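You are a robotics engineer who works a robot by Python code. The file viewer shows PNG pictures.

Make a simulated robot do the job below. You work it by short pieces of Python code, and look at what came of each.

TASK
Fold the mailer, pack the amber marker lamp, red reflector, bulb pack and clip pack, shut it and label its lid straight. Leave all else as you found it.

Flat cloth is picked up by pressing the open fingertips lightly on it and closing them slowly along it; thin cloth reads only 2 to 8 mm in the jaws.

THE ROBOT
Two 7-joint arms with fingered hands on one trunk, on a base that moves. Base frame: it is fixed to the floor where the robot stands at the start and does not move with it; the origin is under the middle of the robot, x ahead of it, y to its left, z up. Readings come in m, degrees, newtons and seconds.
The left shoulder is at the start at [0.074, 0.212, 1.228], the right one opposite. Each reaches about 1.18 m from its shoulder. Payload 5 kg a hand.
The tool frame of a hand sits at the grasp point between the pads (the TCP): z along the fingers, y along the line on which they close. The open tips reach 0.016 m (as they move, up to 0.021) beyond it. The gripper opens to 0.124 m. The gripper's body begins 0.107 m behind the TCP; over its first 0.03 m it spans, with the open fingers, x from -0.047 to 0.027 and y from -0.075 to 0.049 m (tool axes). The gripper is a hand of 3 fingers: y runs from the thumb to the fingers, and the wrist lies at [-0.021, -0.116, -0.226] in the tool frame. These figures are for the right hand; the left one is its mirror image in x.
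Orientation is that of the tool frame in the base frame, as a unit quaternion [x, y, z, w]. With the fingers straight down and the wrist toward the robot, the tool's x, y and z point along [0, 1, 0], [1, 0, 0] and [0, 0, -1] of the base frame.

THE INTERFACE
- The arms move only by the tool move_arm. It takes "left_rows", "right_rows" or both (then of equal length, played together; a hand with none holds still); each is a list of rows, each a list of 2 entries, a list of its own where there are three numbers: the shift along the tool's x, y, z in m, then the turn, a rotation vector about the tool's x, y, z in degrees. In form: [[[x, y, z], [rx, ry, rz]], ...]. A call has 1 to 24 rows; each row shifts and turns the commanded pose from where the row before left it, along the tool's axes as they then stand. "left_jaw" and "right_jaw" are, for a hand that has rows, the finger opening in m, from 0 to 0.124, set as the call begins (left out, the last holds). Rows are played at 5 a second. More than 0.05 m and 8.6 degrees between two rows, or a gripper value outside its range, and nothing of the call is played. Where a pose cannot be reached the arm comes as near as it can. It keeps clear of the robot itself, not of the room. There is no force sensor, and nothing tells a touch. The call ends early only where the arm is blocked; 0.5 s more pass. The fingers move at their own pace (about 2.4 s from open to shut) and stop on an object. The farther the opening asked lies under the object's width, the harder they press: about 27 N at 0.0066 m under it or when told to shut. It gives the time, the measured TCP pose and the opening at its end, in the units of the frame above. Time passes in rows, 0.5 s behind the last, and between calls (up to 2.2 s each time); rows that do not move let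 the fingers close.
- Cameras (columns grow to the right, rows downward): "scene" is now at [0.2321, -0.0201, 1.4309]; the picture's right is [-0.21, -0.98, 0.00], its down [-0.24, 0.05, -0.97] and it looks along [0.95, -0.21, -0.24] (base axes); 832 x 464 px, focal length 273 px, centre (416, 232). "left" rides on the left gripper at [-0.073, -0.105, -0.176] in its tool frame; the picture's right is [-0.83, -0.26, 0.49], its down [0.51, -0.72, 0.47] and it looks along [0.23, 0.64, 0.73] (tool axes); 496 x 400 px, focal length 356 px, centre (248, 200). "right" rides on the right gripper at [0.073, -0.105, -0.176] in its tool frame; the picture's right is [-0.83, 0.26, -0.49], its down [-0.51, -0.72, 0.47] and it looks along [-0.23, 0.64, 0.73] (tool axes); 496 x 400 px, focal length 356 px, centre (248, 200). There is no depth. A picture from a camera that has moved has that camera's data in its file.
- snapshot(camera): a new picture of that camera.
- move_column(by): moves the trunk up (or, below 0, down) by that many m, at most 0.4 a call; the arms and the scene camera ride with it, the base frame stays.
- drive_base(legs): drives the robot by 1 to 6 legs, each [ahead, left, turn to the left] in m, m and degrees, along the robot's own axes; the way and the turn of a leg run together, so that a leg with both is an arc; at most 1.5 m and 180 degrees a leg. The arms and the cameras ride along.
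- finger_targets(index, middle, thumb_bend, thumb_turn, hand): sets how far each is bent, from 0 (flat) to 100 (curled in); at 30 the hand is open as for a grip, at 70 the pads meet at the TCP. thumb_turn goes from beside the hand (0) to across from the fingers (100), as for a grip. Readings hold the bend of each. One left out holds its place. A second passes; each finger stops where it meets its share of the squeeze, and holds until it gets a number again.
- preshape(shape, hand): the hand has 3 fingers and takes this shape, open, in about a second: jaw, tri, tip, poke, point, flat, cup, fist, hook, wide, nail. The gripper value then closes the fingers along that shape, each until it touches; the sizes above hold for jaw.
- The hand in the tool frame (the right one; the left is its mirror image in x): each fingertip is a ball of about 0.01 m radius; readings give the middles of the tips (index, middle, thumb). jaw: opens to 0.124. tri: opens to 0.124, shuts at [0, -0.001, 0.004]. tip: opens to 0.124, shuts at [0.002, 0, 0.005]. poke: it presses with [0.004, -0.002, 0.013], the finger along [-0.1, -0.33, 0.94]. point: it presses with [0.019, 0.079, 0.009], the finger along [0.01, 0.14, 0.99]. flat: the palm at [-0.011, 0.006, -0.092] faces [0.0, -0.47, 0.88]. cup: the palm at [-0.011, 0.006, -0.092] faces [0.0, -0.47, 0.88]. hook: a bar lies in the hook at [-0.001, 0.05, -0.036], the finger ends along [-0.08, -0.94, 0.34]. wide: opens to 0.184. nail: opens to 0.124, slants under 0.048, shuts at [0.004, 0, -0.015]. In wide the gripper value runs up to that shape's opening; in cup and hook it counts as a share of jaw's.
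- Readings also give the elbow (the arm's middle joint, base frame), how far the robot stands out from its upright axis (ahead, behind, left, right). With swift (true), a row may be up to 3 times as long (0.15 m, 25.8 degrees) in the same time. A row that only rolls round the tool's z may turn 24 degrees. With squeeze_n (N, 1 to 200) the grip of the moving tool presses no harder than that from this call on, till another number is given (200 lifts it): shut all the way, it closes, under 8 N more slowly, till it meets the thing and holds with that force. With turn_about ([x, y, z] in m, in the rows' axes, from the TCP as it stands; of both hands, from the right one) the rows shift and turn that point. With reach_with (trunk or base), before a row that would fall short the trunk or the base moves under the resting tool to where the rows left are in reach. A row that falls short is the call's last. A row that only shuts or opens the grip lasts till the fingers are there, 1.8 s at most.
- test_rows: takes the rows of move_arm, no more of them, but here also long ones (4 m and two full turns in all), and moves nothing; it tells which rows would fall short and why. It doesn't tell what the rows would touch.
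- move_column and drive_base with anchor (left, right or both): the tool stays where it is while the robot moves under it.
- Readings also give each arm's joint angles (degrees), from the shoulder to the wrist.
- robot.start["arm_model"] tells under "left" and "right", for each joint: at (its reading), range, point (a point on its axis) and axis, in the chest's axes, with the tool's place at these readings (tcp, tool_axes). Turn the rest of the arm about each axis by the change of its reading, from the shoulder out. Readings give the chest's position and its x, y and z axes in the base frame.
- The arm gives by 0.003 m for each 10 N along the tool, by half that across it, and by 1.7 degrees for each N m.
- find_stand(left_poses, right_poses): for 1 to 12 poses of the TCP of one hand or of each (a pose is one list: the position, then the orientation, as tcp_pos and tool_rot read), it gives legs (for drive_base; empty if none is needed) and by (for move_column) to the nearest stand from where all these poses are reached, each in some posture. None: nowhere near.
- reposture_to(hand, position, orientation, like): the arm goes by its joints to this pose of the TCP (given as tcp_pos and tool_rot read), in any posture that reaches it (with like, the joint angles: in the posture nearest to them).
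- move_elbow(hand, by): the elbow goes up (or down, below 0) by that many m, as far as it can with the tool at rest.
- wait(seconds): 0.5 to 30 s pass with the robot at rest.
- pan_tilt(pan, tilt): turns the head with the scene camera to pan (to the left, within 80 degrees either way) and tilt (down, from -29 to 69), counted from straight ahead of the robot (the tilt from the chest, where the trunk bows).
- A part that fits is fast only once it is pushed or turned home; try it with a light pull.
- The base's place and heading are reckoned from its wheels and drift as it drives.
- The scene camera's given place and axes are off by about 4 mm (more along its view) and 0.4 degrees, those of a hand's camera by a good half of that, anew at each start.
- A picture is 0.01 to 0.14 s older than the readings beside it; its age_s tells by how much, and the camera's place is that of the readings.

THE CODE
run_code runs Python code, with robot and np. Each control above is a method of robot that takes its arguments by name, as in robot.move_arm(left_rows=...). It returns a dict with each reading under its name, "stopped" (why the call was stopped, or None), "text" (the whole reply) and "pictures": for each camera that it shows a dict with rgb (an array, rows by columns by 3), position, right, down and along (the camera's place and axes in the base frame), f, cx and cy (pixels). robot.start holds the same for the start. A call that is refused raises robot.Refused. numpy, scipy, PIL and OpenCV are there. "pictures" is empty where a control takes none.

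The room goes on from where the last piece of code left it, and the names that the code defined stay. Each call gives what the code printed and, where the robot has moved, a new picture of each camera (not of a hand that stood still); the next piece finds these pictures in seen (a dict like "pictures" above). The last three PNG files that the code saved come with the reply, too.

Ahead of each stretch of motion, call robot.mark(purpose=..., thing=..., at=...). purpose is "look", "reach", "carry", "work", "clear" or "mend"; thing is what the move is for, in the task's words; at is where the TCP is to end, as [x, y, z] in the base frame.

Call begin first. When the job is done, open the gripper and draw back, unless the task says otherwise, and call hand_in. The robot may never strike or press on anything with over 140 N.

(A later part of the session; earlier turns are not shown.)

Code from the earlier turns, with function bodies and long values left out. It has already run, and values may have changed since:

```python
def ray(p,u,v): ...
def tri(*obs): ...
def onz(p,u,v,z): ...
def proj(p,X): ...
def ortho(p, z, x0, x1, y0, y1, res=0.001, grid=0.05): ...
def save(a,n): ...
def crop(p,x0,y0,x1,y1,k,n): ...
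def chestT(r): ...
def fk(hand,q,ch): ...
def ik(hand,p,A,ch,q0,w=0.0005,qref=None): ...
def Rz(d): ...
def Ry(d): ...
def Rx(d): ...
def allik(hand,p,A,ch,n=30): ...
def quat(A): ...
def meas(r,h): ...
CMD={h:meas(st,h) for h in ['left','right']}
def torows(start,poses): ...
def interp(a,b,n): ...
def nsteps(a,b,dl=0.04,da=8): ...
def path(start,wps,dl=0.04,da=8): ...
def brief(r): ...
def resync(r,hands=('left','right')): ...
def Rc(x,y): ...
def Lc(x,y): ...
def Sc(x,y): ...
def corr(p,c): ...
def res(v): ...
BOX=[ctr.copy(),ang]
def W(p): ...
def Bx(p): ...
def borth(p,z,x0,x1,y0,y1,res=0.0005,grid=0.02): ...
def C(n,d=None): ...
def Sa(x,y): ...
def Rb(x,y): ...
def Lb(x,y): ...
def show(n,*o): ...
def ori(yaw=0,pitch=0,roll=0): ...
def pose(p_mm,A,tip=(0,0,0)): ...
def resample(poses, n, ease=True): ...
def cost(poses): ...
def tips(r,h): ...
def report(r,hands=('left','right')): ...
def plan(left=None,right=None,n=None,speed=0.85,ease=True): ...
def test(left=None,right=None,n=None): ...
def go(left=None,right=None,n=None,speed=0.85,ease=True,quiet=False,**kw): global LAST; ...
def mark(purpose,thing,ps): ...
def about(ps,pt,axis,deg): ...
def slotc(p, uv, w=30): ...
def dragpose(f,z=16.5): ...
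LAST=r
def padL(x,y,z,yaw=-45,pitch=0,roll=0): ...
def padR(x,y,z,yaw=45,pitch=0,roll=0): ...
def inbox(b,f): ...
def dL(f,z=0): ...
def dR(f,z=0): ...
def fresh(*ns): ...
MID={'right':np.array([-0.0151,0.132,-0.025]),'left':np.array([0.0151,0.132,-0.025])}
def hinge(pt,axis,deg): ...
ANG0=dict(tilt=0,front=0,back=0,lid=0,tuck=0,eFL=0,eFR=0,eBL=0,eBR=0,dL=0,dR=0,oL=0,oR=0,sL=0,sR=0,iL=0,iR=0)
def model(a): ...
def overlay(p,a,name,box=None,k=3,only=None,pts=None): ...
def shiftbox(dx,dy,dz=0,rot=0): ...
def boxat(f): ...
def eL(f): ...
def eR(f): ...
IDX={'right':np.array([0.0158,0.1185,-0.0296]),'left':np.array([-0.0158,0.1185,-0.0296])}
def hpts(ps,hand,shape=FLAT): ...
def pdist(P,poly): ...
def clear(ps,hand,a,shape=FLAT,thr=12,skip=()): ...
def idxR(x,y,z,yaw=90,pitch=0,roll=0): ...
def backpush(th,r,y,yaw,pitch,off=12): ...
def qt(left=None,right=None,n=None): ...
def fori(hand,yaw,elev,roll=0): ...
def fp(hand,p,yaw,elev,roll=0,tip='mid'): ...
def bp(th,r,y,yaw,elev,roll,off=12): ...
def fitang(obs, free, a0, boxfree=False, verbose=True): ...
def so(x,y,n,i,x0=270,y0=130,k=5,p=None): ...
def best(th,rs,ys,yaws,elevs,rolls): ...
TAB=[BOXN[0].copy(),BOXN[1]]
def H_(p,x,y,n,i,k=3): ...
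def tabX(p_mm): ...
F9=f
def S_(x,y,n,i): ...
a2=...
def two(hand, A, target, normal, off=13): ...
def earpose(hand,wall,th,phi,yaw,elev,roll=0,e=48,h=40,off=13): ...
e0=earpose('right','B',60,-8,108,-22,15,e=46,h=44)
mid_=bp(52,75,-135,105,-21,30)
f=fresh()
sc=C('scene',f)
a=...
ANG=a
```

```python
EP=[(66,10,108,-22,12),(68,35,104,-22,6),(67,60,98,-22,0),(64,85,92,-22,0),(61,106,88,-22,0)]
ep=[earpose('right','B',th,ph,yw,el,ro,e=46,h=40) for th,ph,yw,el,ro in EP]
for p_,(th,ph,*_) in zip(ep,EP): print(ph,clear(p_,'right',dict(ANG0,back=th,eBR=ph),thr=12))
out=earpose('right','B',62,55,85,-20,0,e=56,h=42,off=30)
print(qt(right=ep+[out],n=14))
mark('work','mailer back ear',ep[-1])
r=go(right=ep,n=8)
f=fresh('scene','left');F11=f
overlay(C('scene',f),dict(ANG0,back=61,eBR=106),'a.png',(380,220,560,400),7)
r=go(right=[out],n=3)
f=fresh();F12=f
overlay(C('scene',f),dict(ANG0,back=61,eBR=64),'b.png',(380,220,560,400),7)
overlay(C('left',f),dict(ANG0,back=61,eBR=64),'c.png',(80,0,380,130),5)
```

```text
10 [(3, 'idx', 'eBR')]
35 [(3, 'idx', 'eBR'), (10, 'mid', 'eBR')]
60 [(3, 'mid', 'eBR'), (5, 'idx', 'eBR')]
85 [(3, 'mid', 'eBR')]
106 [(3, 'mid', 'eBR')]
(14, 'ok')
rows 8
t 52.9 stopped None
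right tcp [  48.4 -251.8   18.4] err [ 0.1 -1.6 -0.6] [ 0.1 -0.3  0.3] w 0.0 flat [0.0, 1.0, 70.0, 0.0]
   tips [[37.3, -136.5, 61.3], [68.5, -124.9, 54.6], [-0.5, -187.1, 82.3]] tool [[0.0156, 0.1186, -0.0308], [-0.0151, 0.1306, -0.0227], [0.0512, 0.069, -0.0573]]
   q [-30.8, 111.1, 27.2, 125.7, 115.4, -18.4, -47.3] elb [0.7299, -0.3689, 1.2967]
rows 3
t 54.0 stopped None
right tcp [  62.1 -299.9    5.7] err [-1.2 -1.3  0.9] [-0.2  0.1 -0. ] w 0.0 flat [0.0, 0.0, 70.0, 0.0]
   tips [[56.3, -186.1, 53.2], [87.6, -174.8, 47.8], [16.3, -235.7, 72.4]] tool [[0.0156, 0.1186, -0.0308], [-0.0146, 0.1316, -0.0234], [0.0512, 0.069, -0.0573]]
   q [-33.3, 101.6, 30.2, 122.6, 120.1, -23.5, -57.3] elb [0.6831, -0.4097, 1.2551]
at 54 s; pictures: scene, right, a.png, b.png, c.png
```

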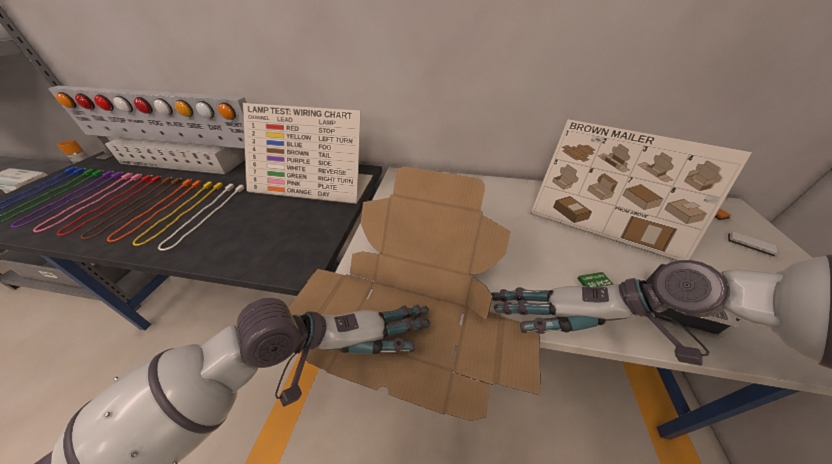

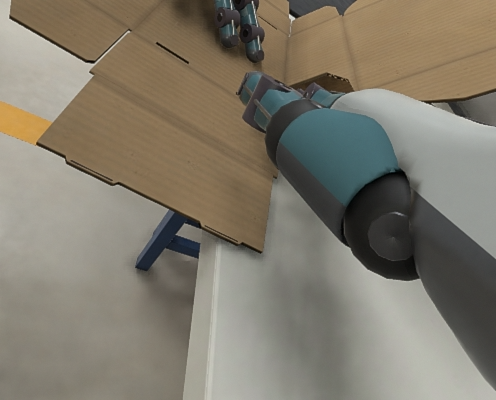

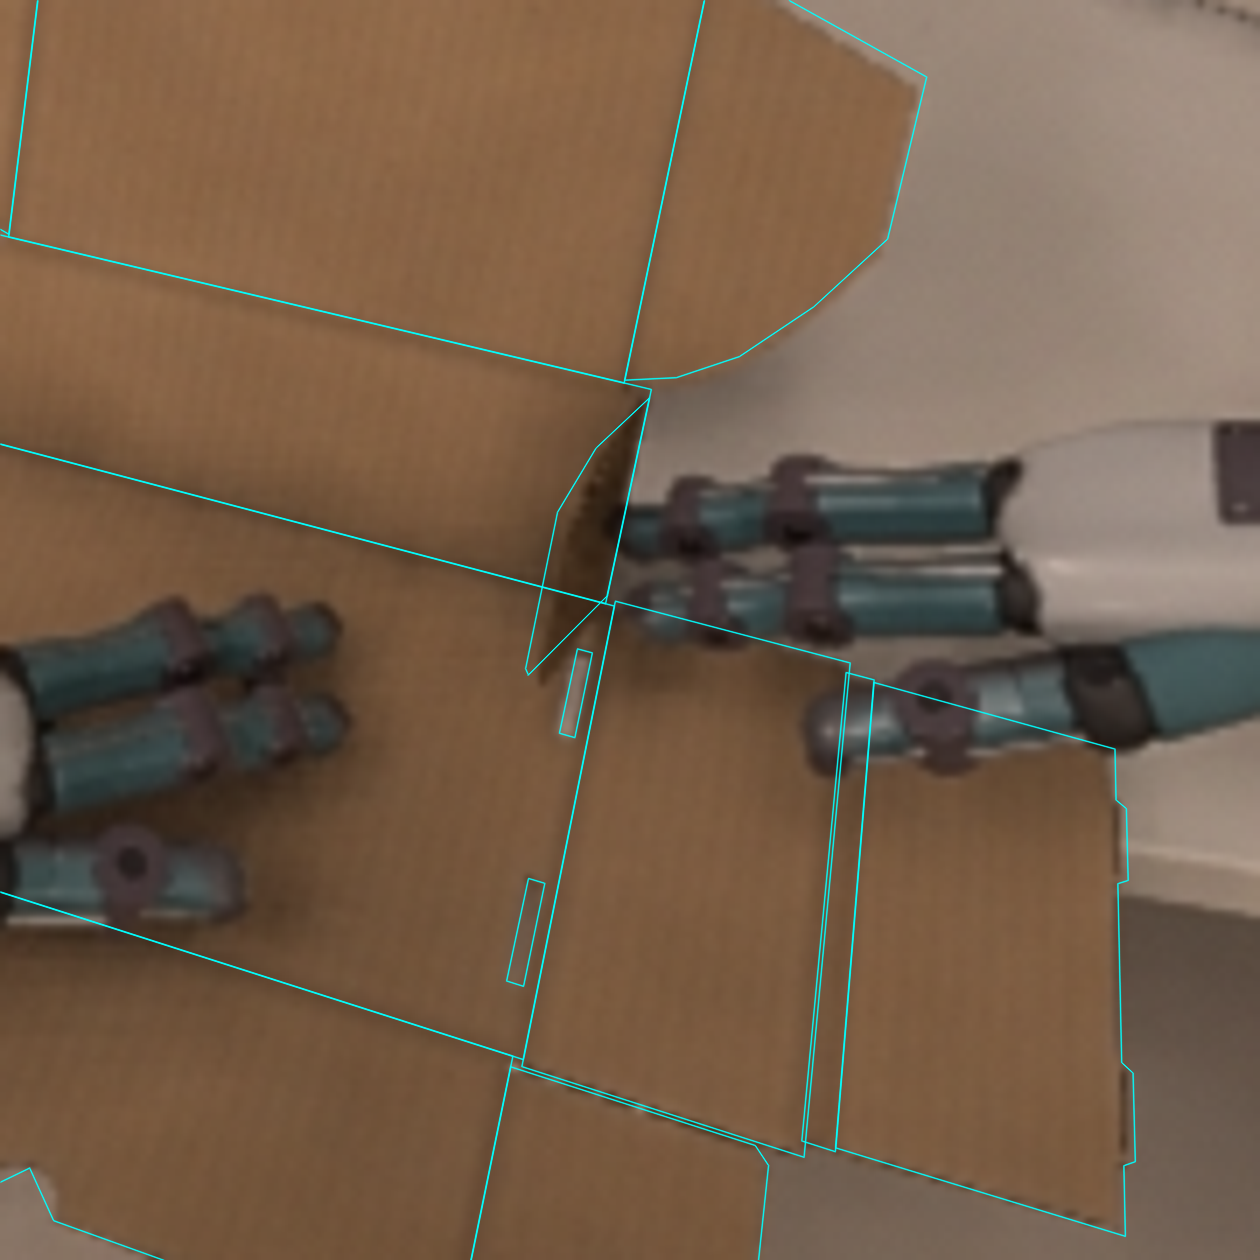

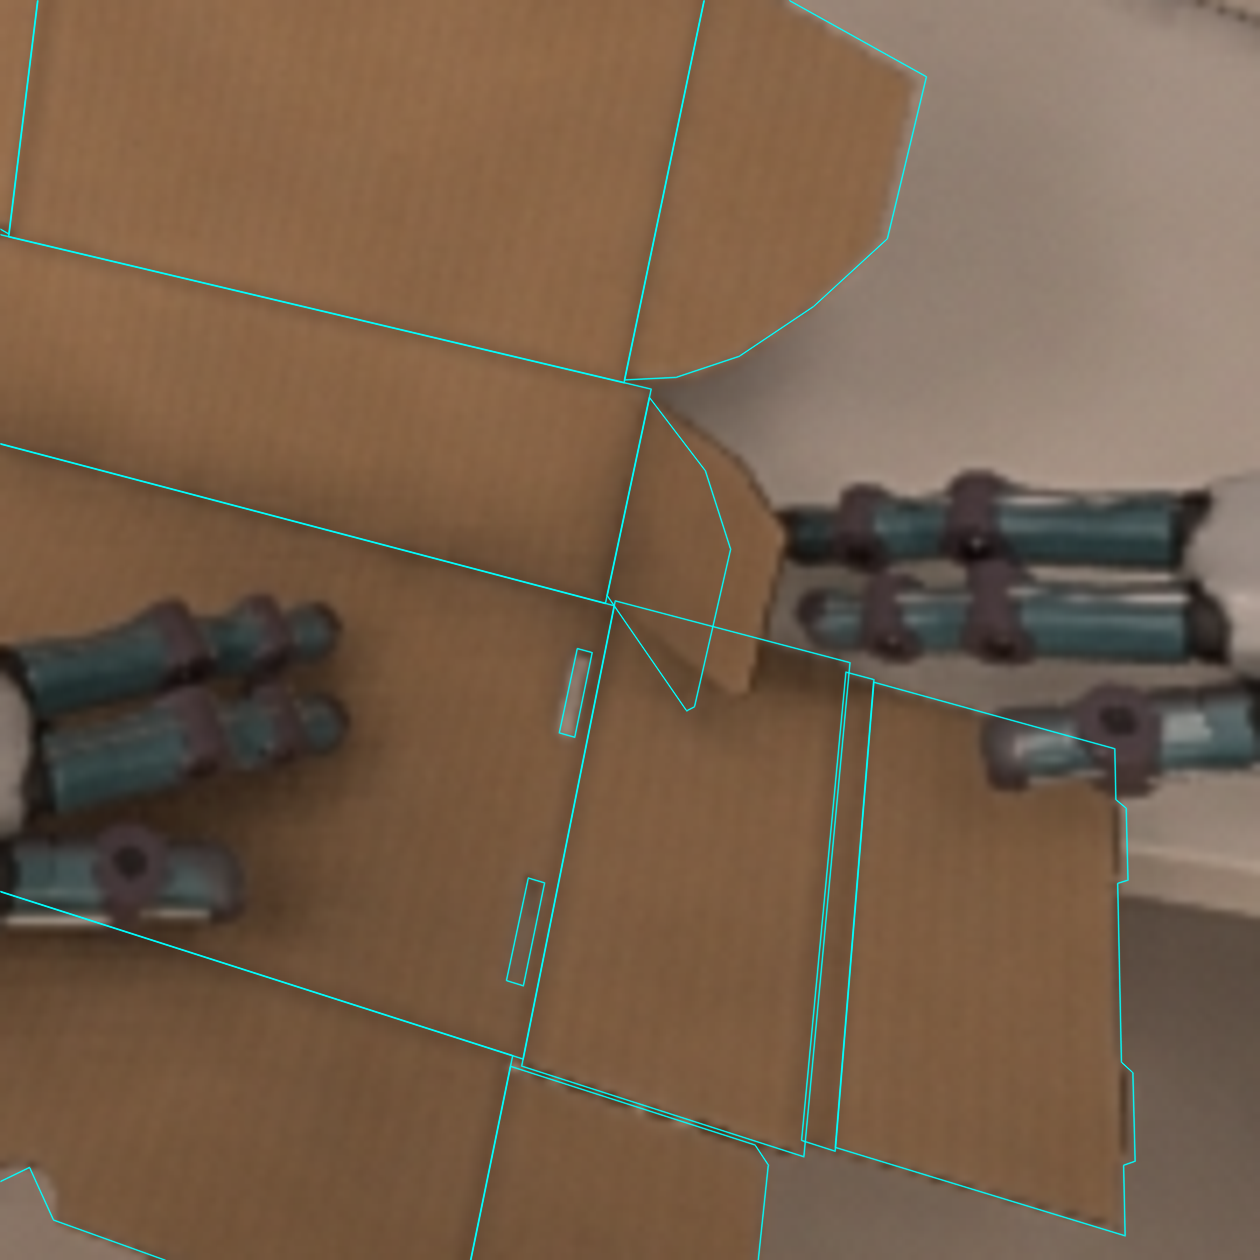

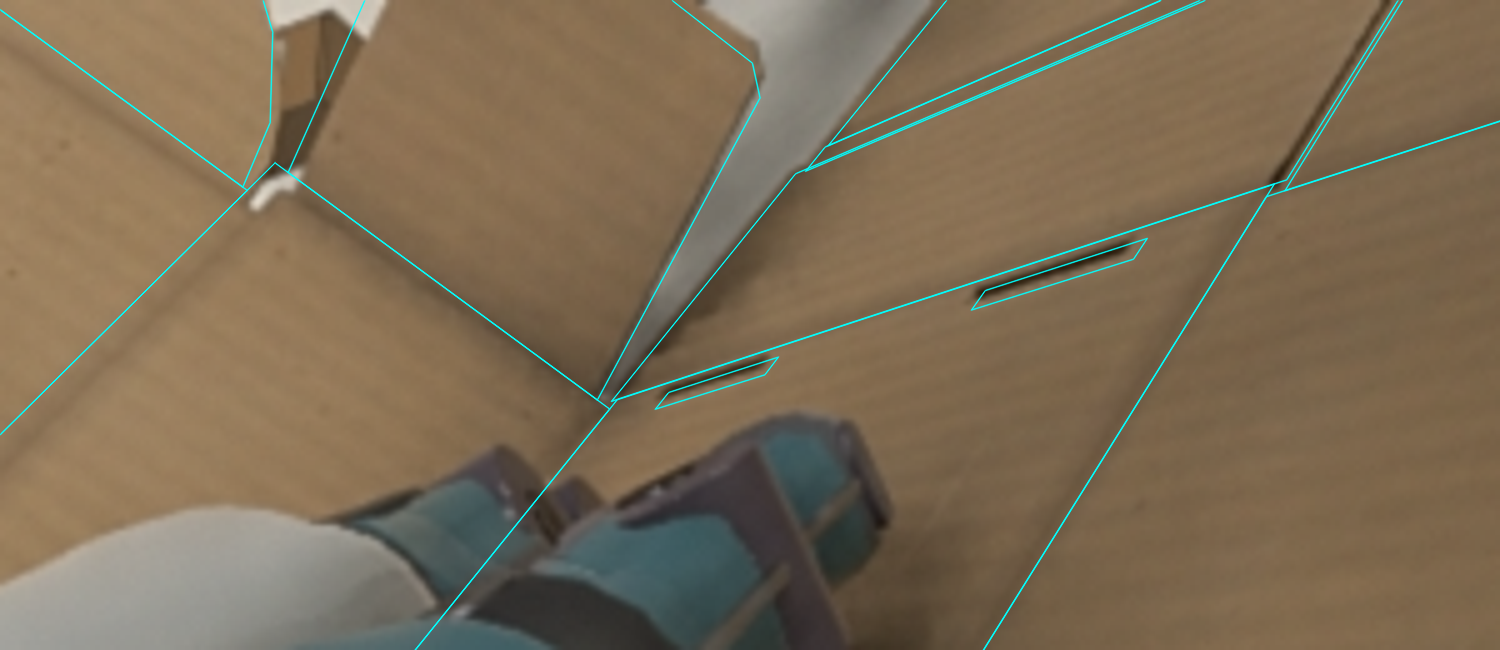

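```python
def S7(F_,x,y,n,i): return so(x,y,n,i,380,220,7,C('scene',F_))
fitang([S7(F11,543,685,'eBR',1),S7(F11,570,525,'eBR',3)],['eBR'],dict(ANG0,back=60,eBR=100))
a,_=fitang([S7(F12,742,695,'eBR',1),S7(F12,785,535,'eBR',3),S7(F12,740,460,'eBR',4)],['eBR'],dict(ANG0,back=61,eBR=50))
print(clear(meas(LAST,'right'),'right',a,thr=25))
overlay(C('right',F12),a,'c.png',(200,20,400,140),7,only=['eBR','back'])
```

```text
{'eBR': np.float64(101.6)} res [ 0.2 -1.1  0.8 -1.7]
{'eBR': np.float64(47.4)} res [-0.2  1.7  0.6  1.7  0.3  1.4]
[(10, 'idx', 'eBR'), (21, 'mid', 'eBR')]
at 54 s; pictures: c.png
```

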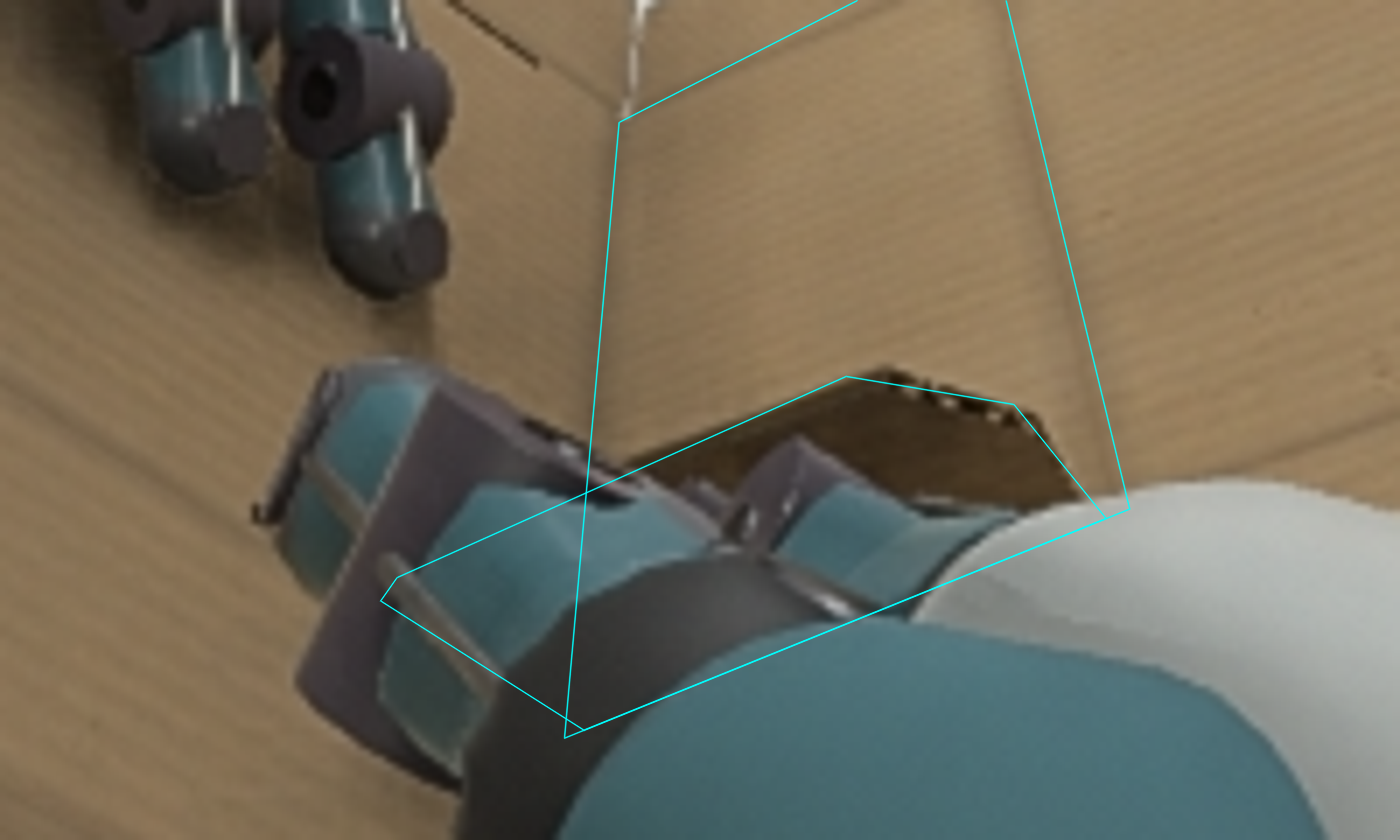

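```python
EP=[(64,60,88,-22,0),(62,90,86,-22,0),(60,115,80,-22,0),(58,137,72,-22,0)]
ep=[earpose('right','B',th,ph,yw,el,ro,e=47,h=40) for th,ph,yw,el,ro in EP]
for p_,(th,ph,*_) in zip(ep,EP): print(ph,clear(p_,'right',dict(ANG0,back=th,eBR=ph),thr=12))
out=[earpose('right','B',60,100,76,-21,0,e=52,h=42,off=16),fp('right',[45,-205,70],76,-20)]
print(qt(right=ep+out,n=16))
mark('work','mailer back ear',ep[-1])
r=go(right=ep,n=6)
f=fresh('scene','left');F11=f
overlay(C('scene',f),dict(ANG0,back=58,eBR=133),'a.png',(380,220,560,400),7)
r=go(right=out,n=5)
f=fresh();F12=f
overlay(C('scene',f),dict(ANG0,back=61,eBR=64),'b.png',(380,220,560,400),7)
```

```text
60 [(3, 'idx', 'eBR'), (7, 'mid', 'eBR')]
90 [(3, 'mid', 'eBR')]
115 [(3, 'mid', 'eBR')]
137 [(3, 'mid', 'eBR')]
(16, 'ok')
rows 6
t 55.8 stopped None
right tcp [  17.2 -218.9   18.5] err [-0.8 -1.2 -1.8] [-0.3 -0.1 -0. ] w 0.0 flat [0.0, 0.0, 70.0, 0.0]
   tips [[37.6, -105.2, 62.3], [70.7, -102.2, 58.0], [-12.4, -143.9, 83.1]] tool [[0.0156, 0.1186, -0.0308], [-0.0149, 0.1311, -0.0251], [0.0512, 0.069, -0.0573]]
   q [-20.2, 141.8, 1.1, 135.0, 126.7, 22.6, -33.6] elb [0.7996, -0.1862, 1.4516]
rows 5
t 57.5 stopped None
right tcp [  -1.2 -326.    24.4] err [-0.8 -1.3 -2.2] [-0.2 -0.3 -0.4] w 0.0 flat [0.0, 0.0, 70.0, 0.0]
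   tips [[9.9, -212.6, 72.0], [42.3, -206.8, 67.4], [-37.3, -255.6, 90.8]] tool [[0.0156, 0.1186, -0.0308], [-0.0145, 0.131, -0.0242], [0.0512, 0.069, -0.0573]]
   q [7.7, 105.6, -17.1, 134.2, 109.1, -9.6, -42.0] elb [0.6425, -0.4227, 1.3299]
at 57 s; pictures: scene, right, a.png, b.png
```

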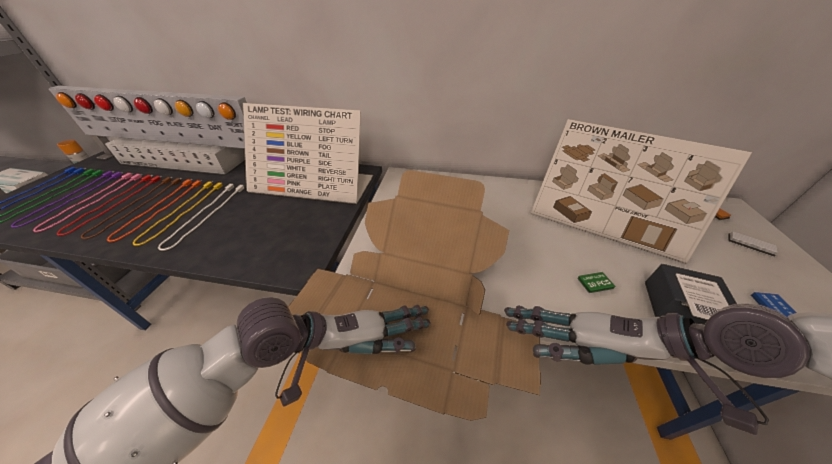

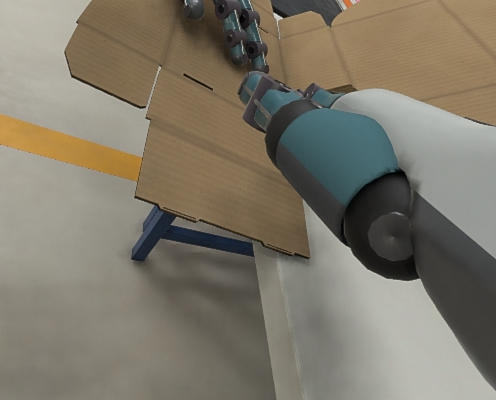

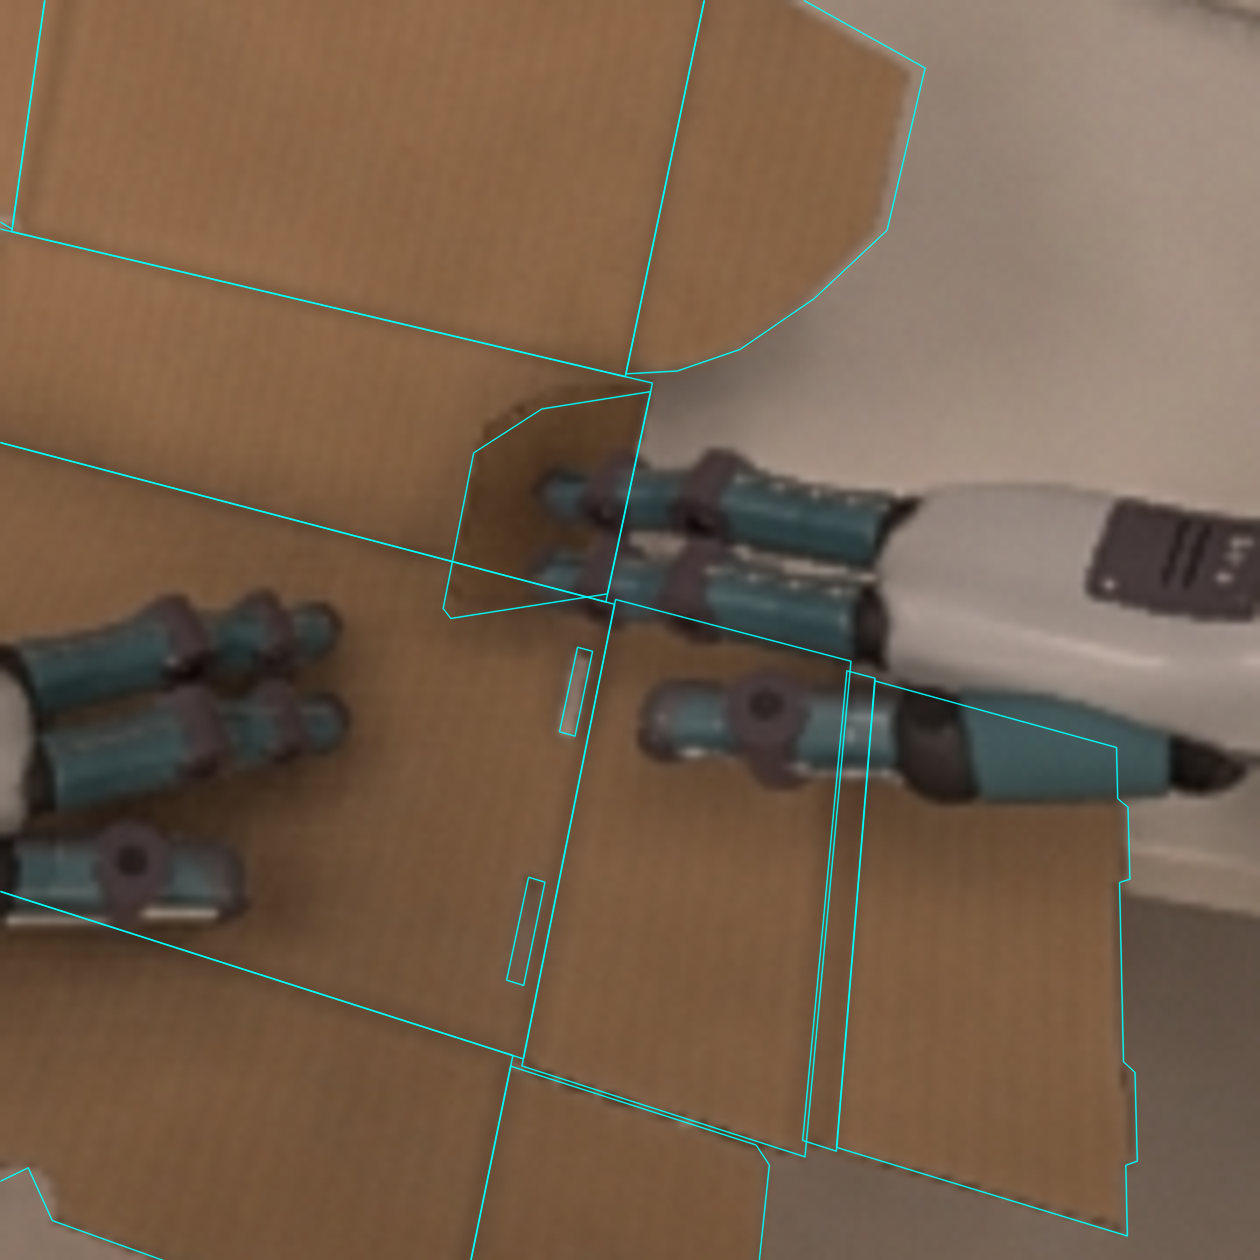

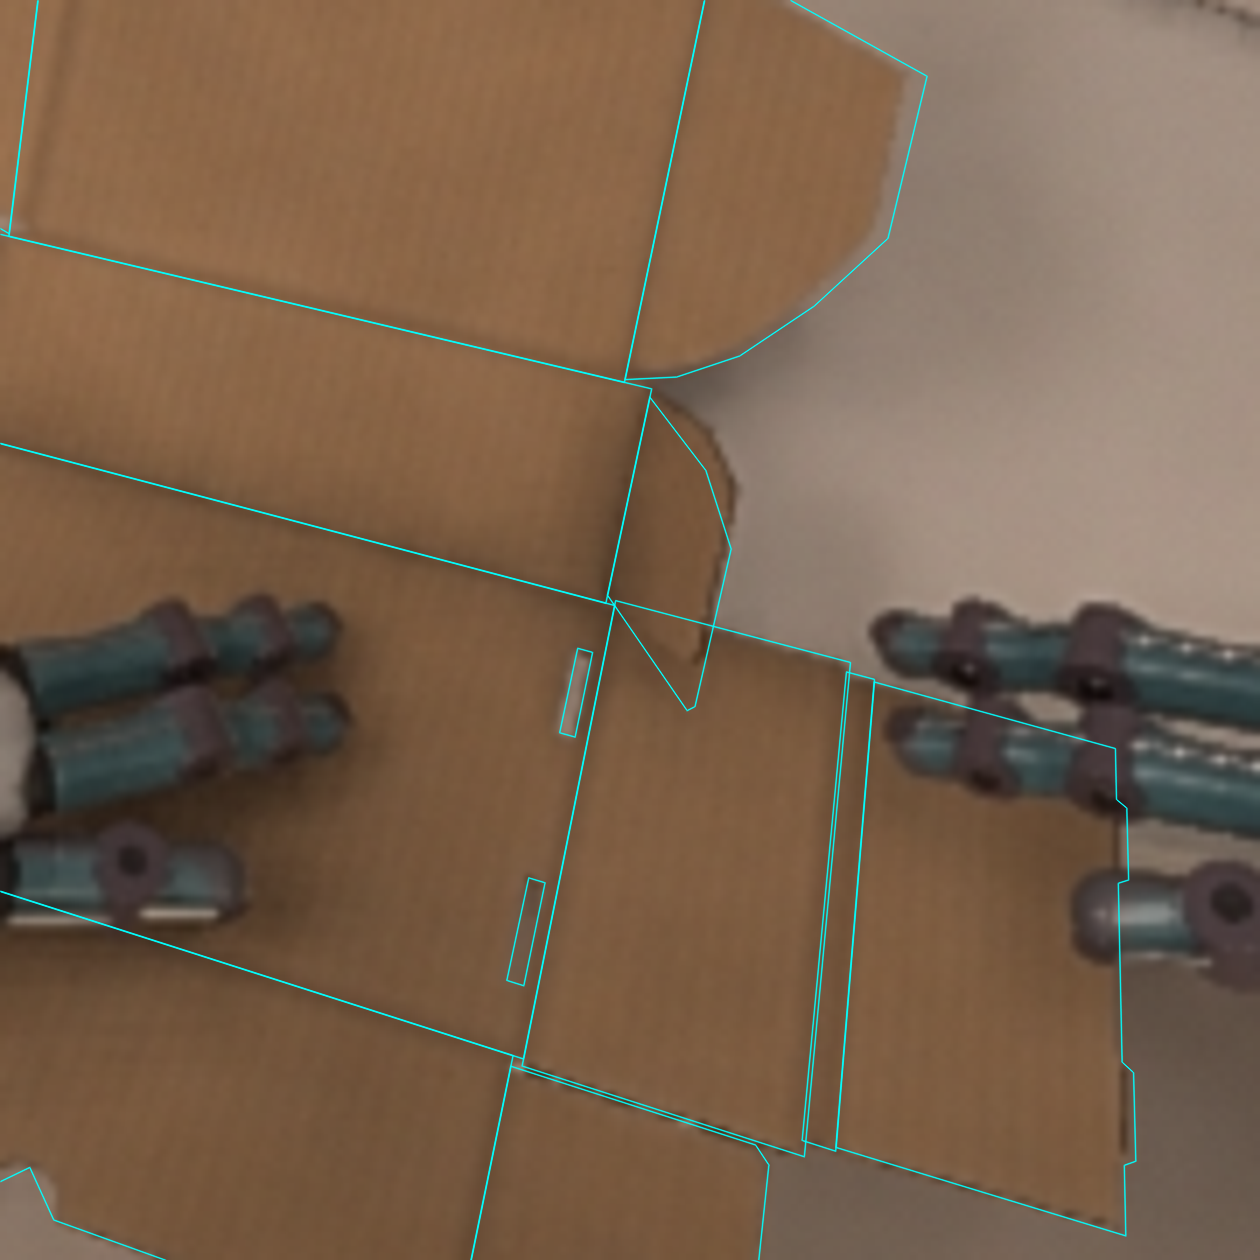

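```python
crop(F12['scene'],330,150,540,330,7,'a.png')
a,_=fitang([S7(F12,697,663,'eBR',1),S7(F12,737,487,'eBR',3),S7(F12,905,77,'dR',5)],['eBR','back'],dict(ANG0,back=55,lid=-1.5,eBR=60))
fitang([S7(F11,455,590,'eBR',1),S7(F11,487,428,'eBR',3),S7(F11,910,68,'dR',5)],['eBR','back'],dict(ANG0,back=55,lid=-1.5,eBR=130))
ANG=a
overlay(C('scene',F12),a,'b.png',(330,150,540,330),7)
```

```text
{'eBR': np.float64(64.5), 'back': np.float64(46.9)} res [-0.3 -0.   0.4 -0.5  0.9 -1.6]
{'eBR': np.float64(132.0), 'back': np.float64(49.0)} res [ 0.4  0.8 -0.3 -1.   0.6 -0.9]
at 57 s; pictures: a.png, b.png
```

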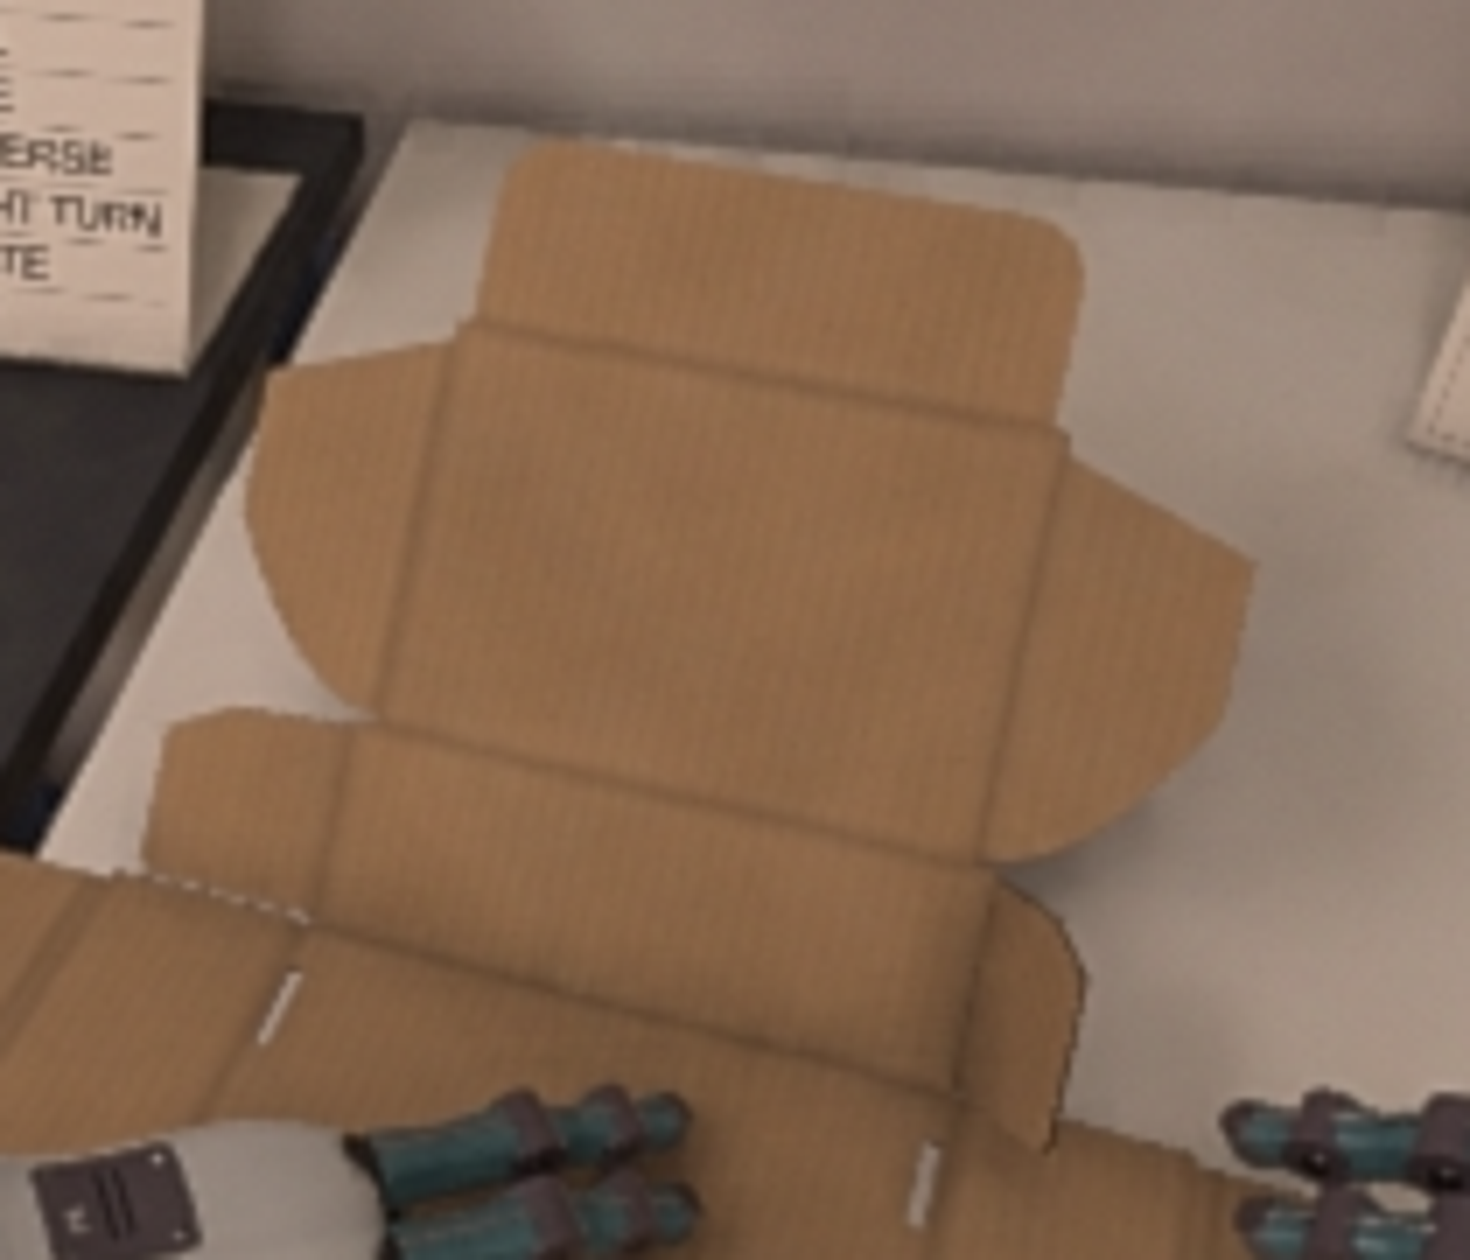

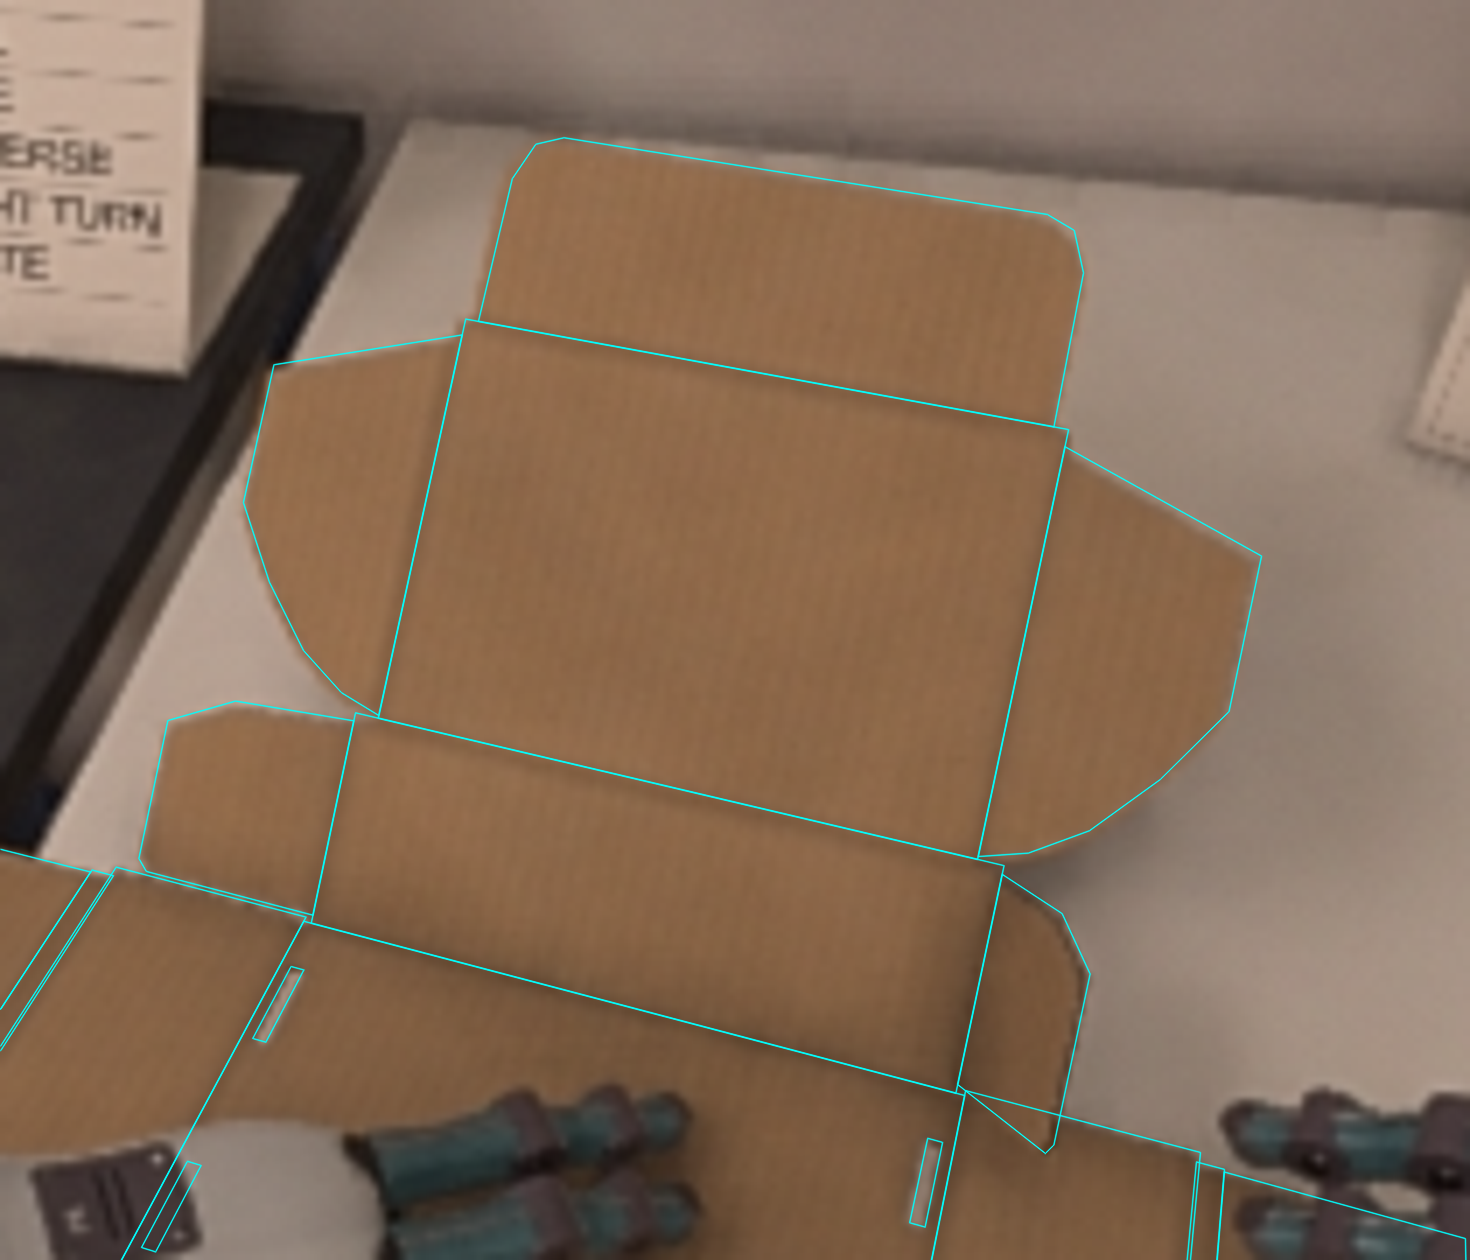

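```python
def carry(ps,b0,b1):
    R=Rz(b1[1]-b0[1]);return (b1[0]+R@(ps[0]-b0[0]),R@ps[1])
tgt=[TAB[0]+Rz(TAB[1])@np.array([0.006,0,0]),TAB[1]+0.5]
pl=carry(CMD['left'],BOX,tgt)
print(qt(left=[pl]))
mark('mend','mailer',pl)
r=go(left=[pl],n=6)
f=fresh();F13=f
BOXprev=[BOX[0].copy(),BOX[1]];BOX[:]=tgt
overlay(C('scene',f),ANG,'a.png',(270,150,570,430),5)
```

```text
(3, 'ok')
rows 6
t 59.3 stopped None
left tcp [-36.7  48.3 -44.1] err [ 1.3 -2.6  8.5] [-3.9  0.9  1.1] w 0.1189 flat [1.0, 0.0, 32.0, 0.0]
   tips [[35.7, -33.2, 12.7], [67.2, -17.1, 8.9], [-28.2, -27.6, 25.3]] tool [[-0.0164, 0.1177, -0.0314], [0.016, 0.1306, -0.0239], [-0.0522, 0.069, -0.0563]]
   q [36.1, 44.0, -31.5, 129.1, 49.3, -55.7, -9.1] elb [0.2339, 0.7108, 0.8782]
at 59 s; pictures: scene, left, a.png
```

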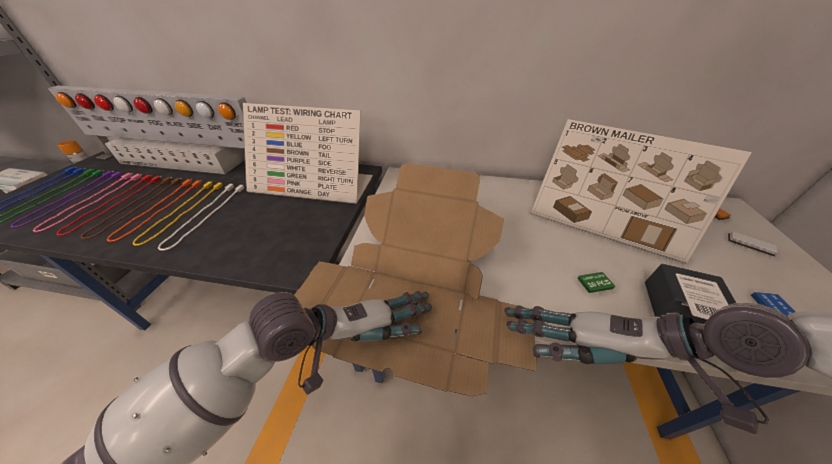

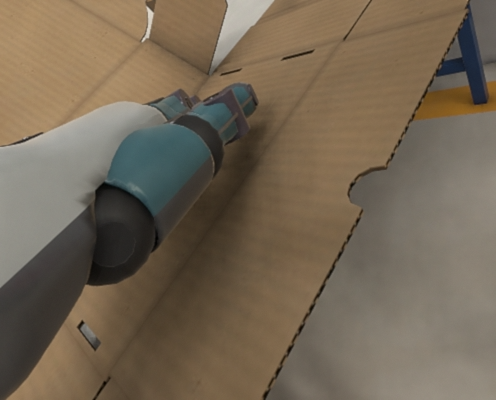

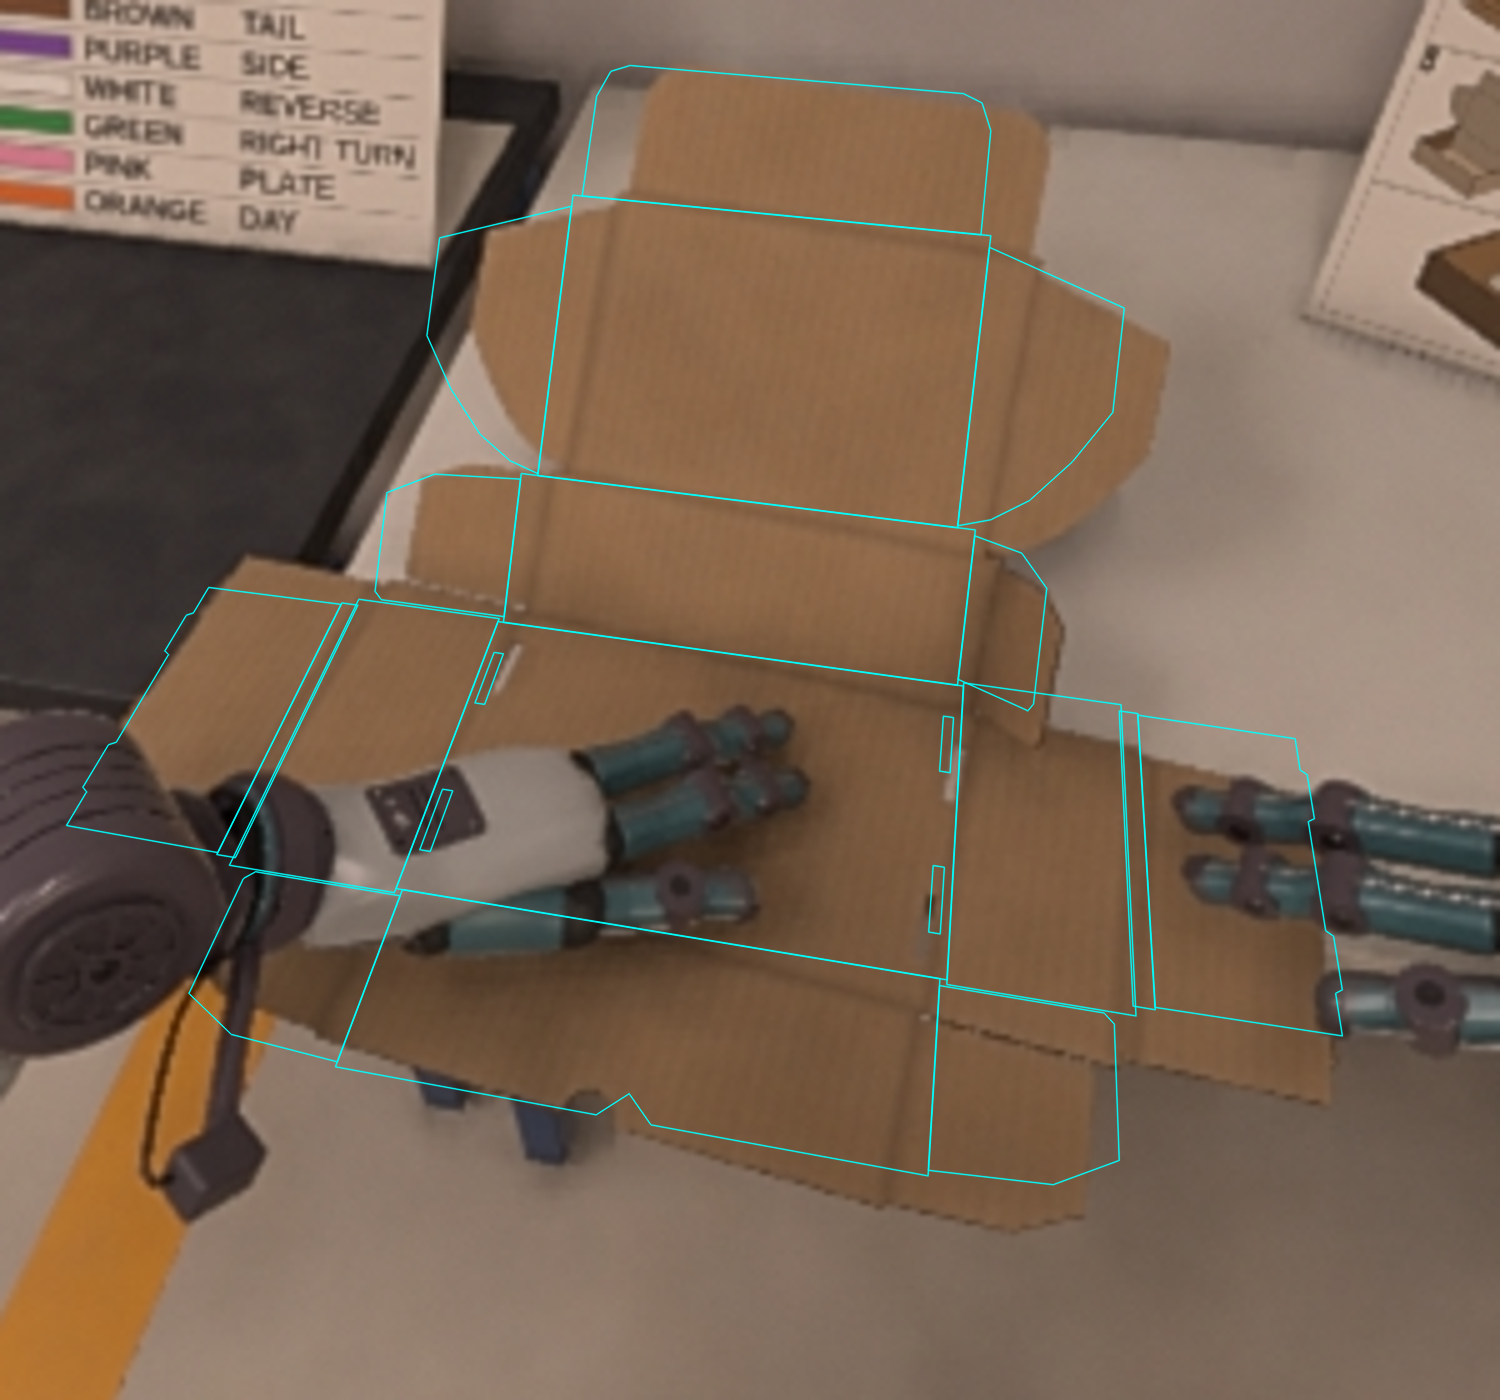

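```python
sc=C('scene',F13)
obs=[S_(882,1208,'front',5),S_(1084,1217,'eFR',3),S_(1328,1103,'iR',1),S_(247,556,'iL',10),S_(620,194,'lid',1),S_(1042,258,'lid',2),S_(489,232,'dL',5),S_(424,480,'eBL',3),S_(612,1125,'front',4)]
a,b=fitang(obs,['back'],ANG,boxfree=True);BOX[:]=b;ANG=a
print(BOX, tabX([0,0,0]))
up=(CMD['left'][0]+np.array([0,0,0.055]),CMD['left'][1])
mark('clear','mailer',up)
r=go(left=[up],n=4,quiet=True)
x,y,h=r['robot x, y, heading'];hd=BOX[1]
goal=BOX[0][:2]-0.70*np.array([np.cos(np.radians(hd)),np.sin(np.radians(hd))])
def leg(r,goal,hd):
    x,y,h=r['robot x, y, heading'];d=(Rz(-h)@np.r_[np.array(goal)-[x,y],0])[:2];t=np.radians(hd-h)
    V=np.eye(2) if abs(t)<1e-4 else np.array([[np.sin(t),-(1-np.cos(t))],[1-np.cos(t),np.sin(t)]])/t
    return [float(v) for v in np.linalg.solve(V,d)]+[float(hd-h)]
def drive(goal,hd,**kw):
    global LAST
    r0=LAST;lg=leg(r0,goal,hd);print('leg',np.round(lg,3))
    r=robot.drive_base(legs=[lg],**kw);LAST=r
    x,y,h=r0['robot x, y, heading'];x1,y1,h1=r['robot x, y, heading']
    for hh in CMD:
        if kw.get('anchor') not in (hh,'both'): CMD[hh]=carry(CMD[hh],[np.array([x,y,0]),h],[np.array([x1,y1,0]),h1])
    print(r['robot x, y, heading'],r['stopped']);return r
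mark('reach','mailer front wall',CMD['right'])
r=drive(goal,hd);report(r)
f=fresh();F14=f
overlay(C('scene',f),ANG,'a.png',(280,130,560,380),5)
```

```text
{'back': np.float64(46.1), 'dx': np.float64(-2.9), 'dy': np.float64(-0.7), 'rot': np.float64(-5.7)} res [ 0.4 -0.1 -0.2 -0.7  1.   1.3 -0.6 -0.1  0.5 -0.1 -1.1 -0.   0.2 -0.8 -0.7 -1.  -0.1  0.2]
[array([0.81541835, 0.37450531, 0.82048828]), np.float64(4.556417471258042)] [ 3.10275994 -0.6911421   0.        ]
leg [ -0.113   0.187 -15.444]
[0.1245, 0.314, 4.5] None
t 62.9 stopped None
left tcp [-162.8   65.6    3.1] err [-1.8 -3.8  0.7] [0.  0.2 0.3] w 0.1189 flat [1.0, 0.0, 32.0, 0.0]
   tips [[-114.3, -35.9, 52.6], [-80.5, -29.5, 47.7], [-173.4, -12.7, 70.4]] tool [[-0.0164, 0.1177, -0.0314], [0.0152, 0.1304, -0.0243], [-0.0523, 0.0689, -0.0574]]
   q [41.6, 43.9, -30.9, 132.6, 50.8, -65.5, -3.0] elb [0.2739, 0.8548, 0.8873]
right tcp [-241.5 -305.5   25.4] err [-3.2 -5.4 -1.2] [-0.1 -0.2 -0.1] w 0.0 flat [0.0, 0.0, 70.0, 0.0]
   tips [[-196.0, -200.9, 72.7], [-163.4, -205.3, 68.0], [-254.0, -227.4, 91.8]] tool [[0.0156, 0.1186, -0.0308], [-0.0145, 0.131, -0.0242], [0.0512, 0.069, -0.0573]]
   q [7.3, 105.8, -16.9, 134.2, 109.1, -9.5, -41.8] elb [0.3255, -0.3464, 1.3252]
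at 63 s; pictures: scene, right, left, a.png
```

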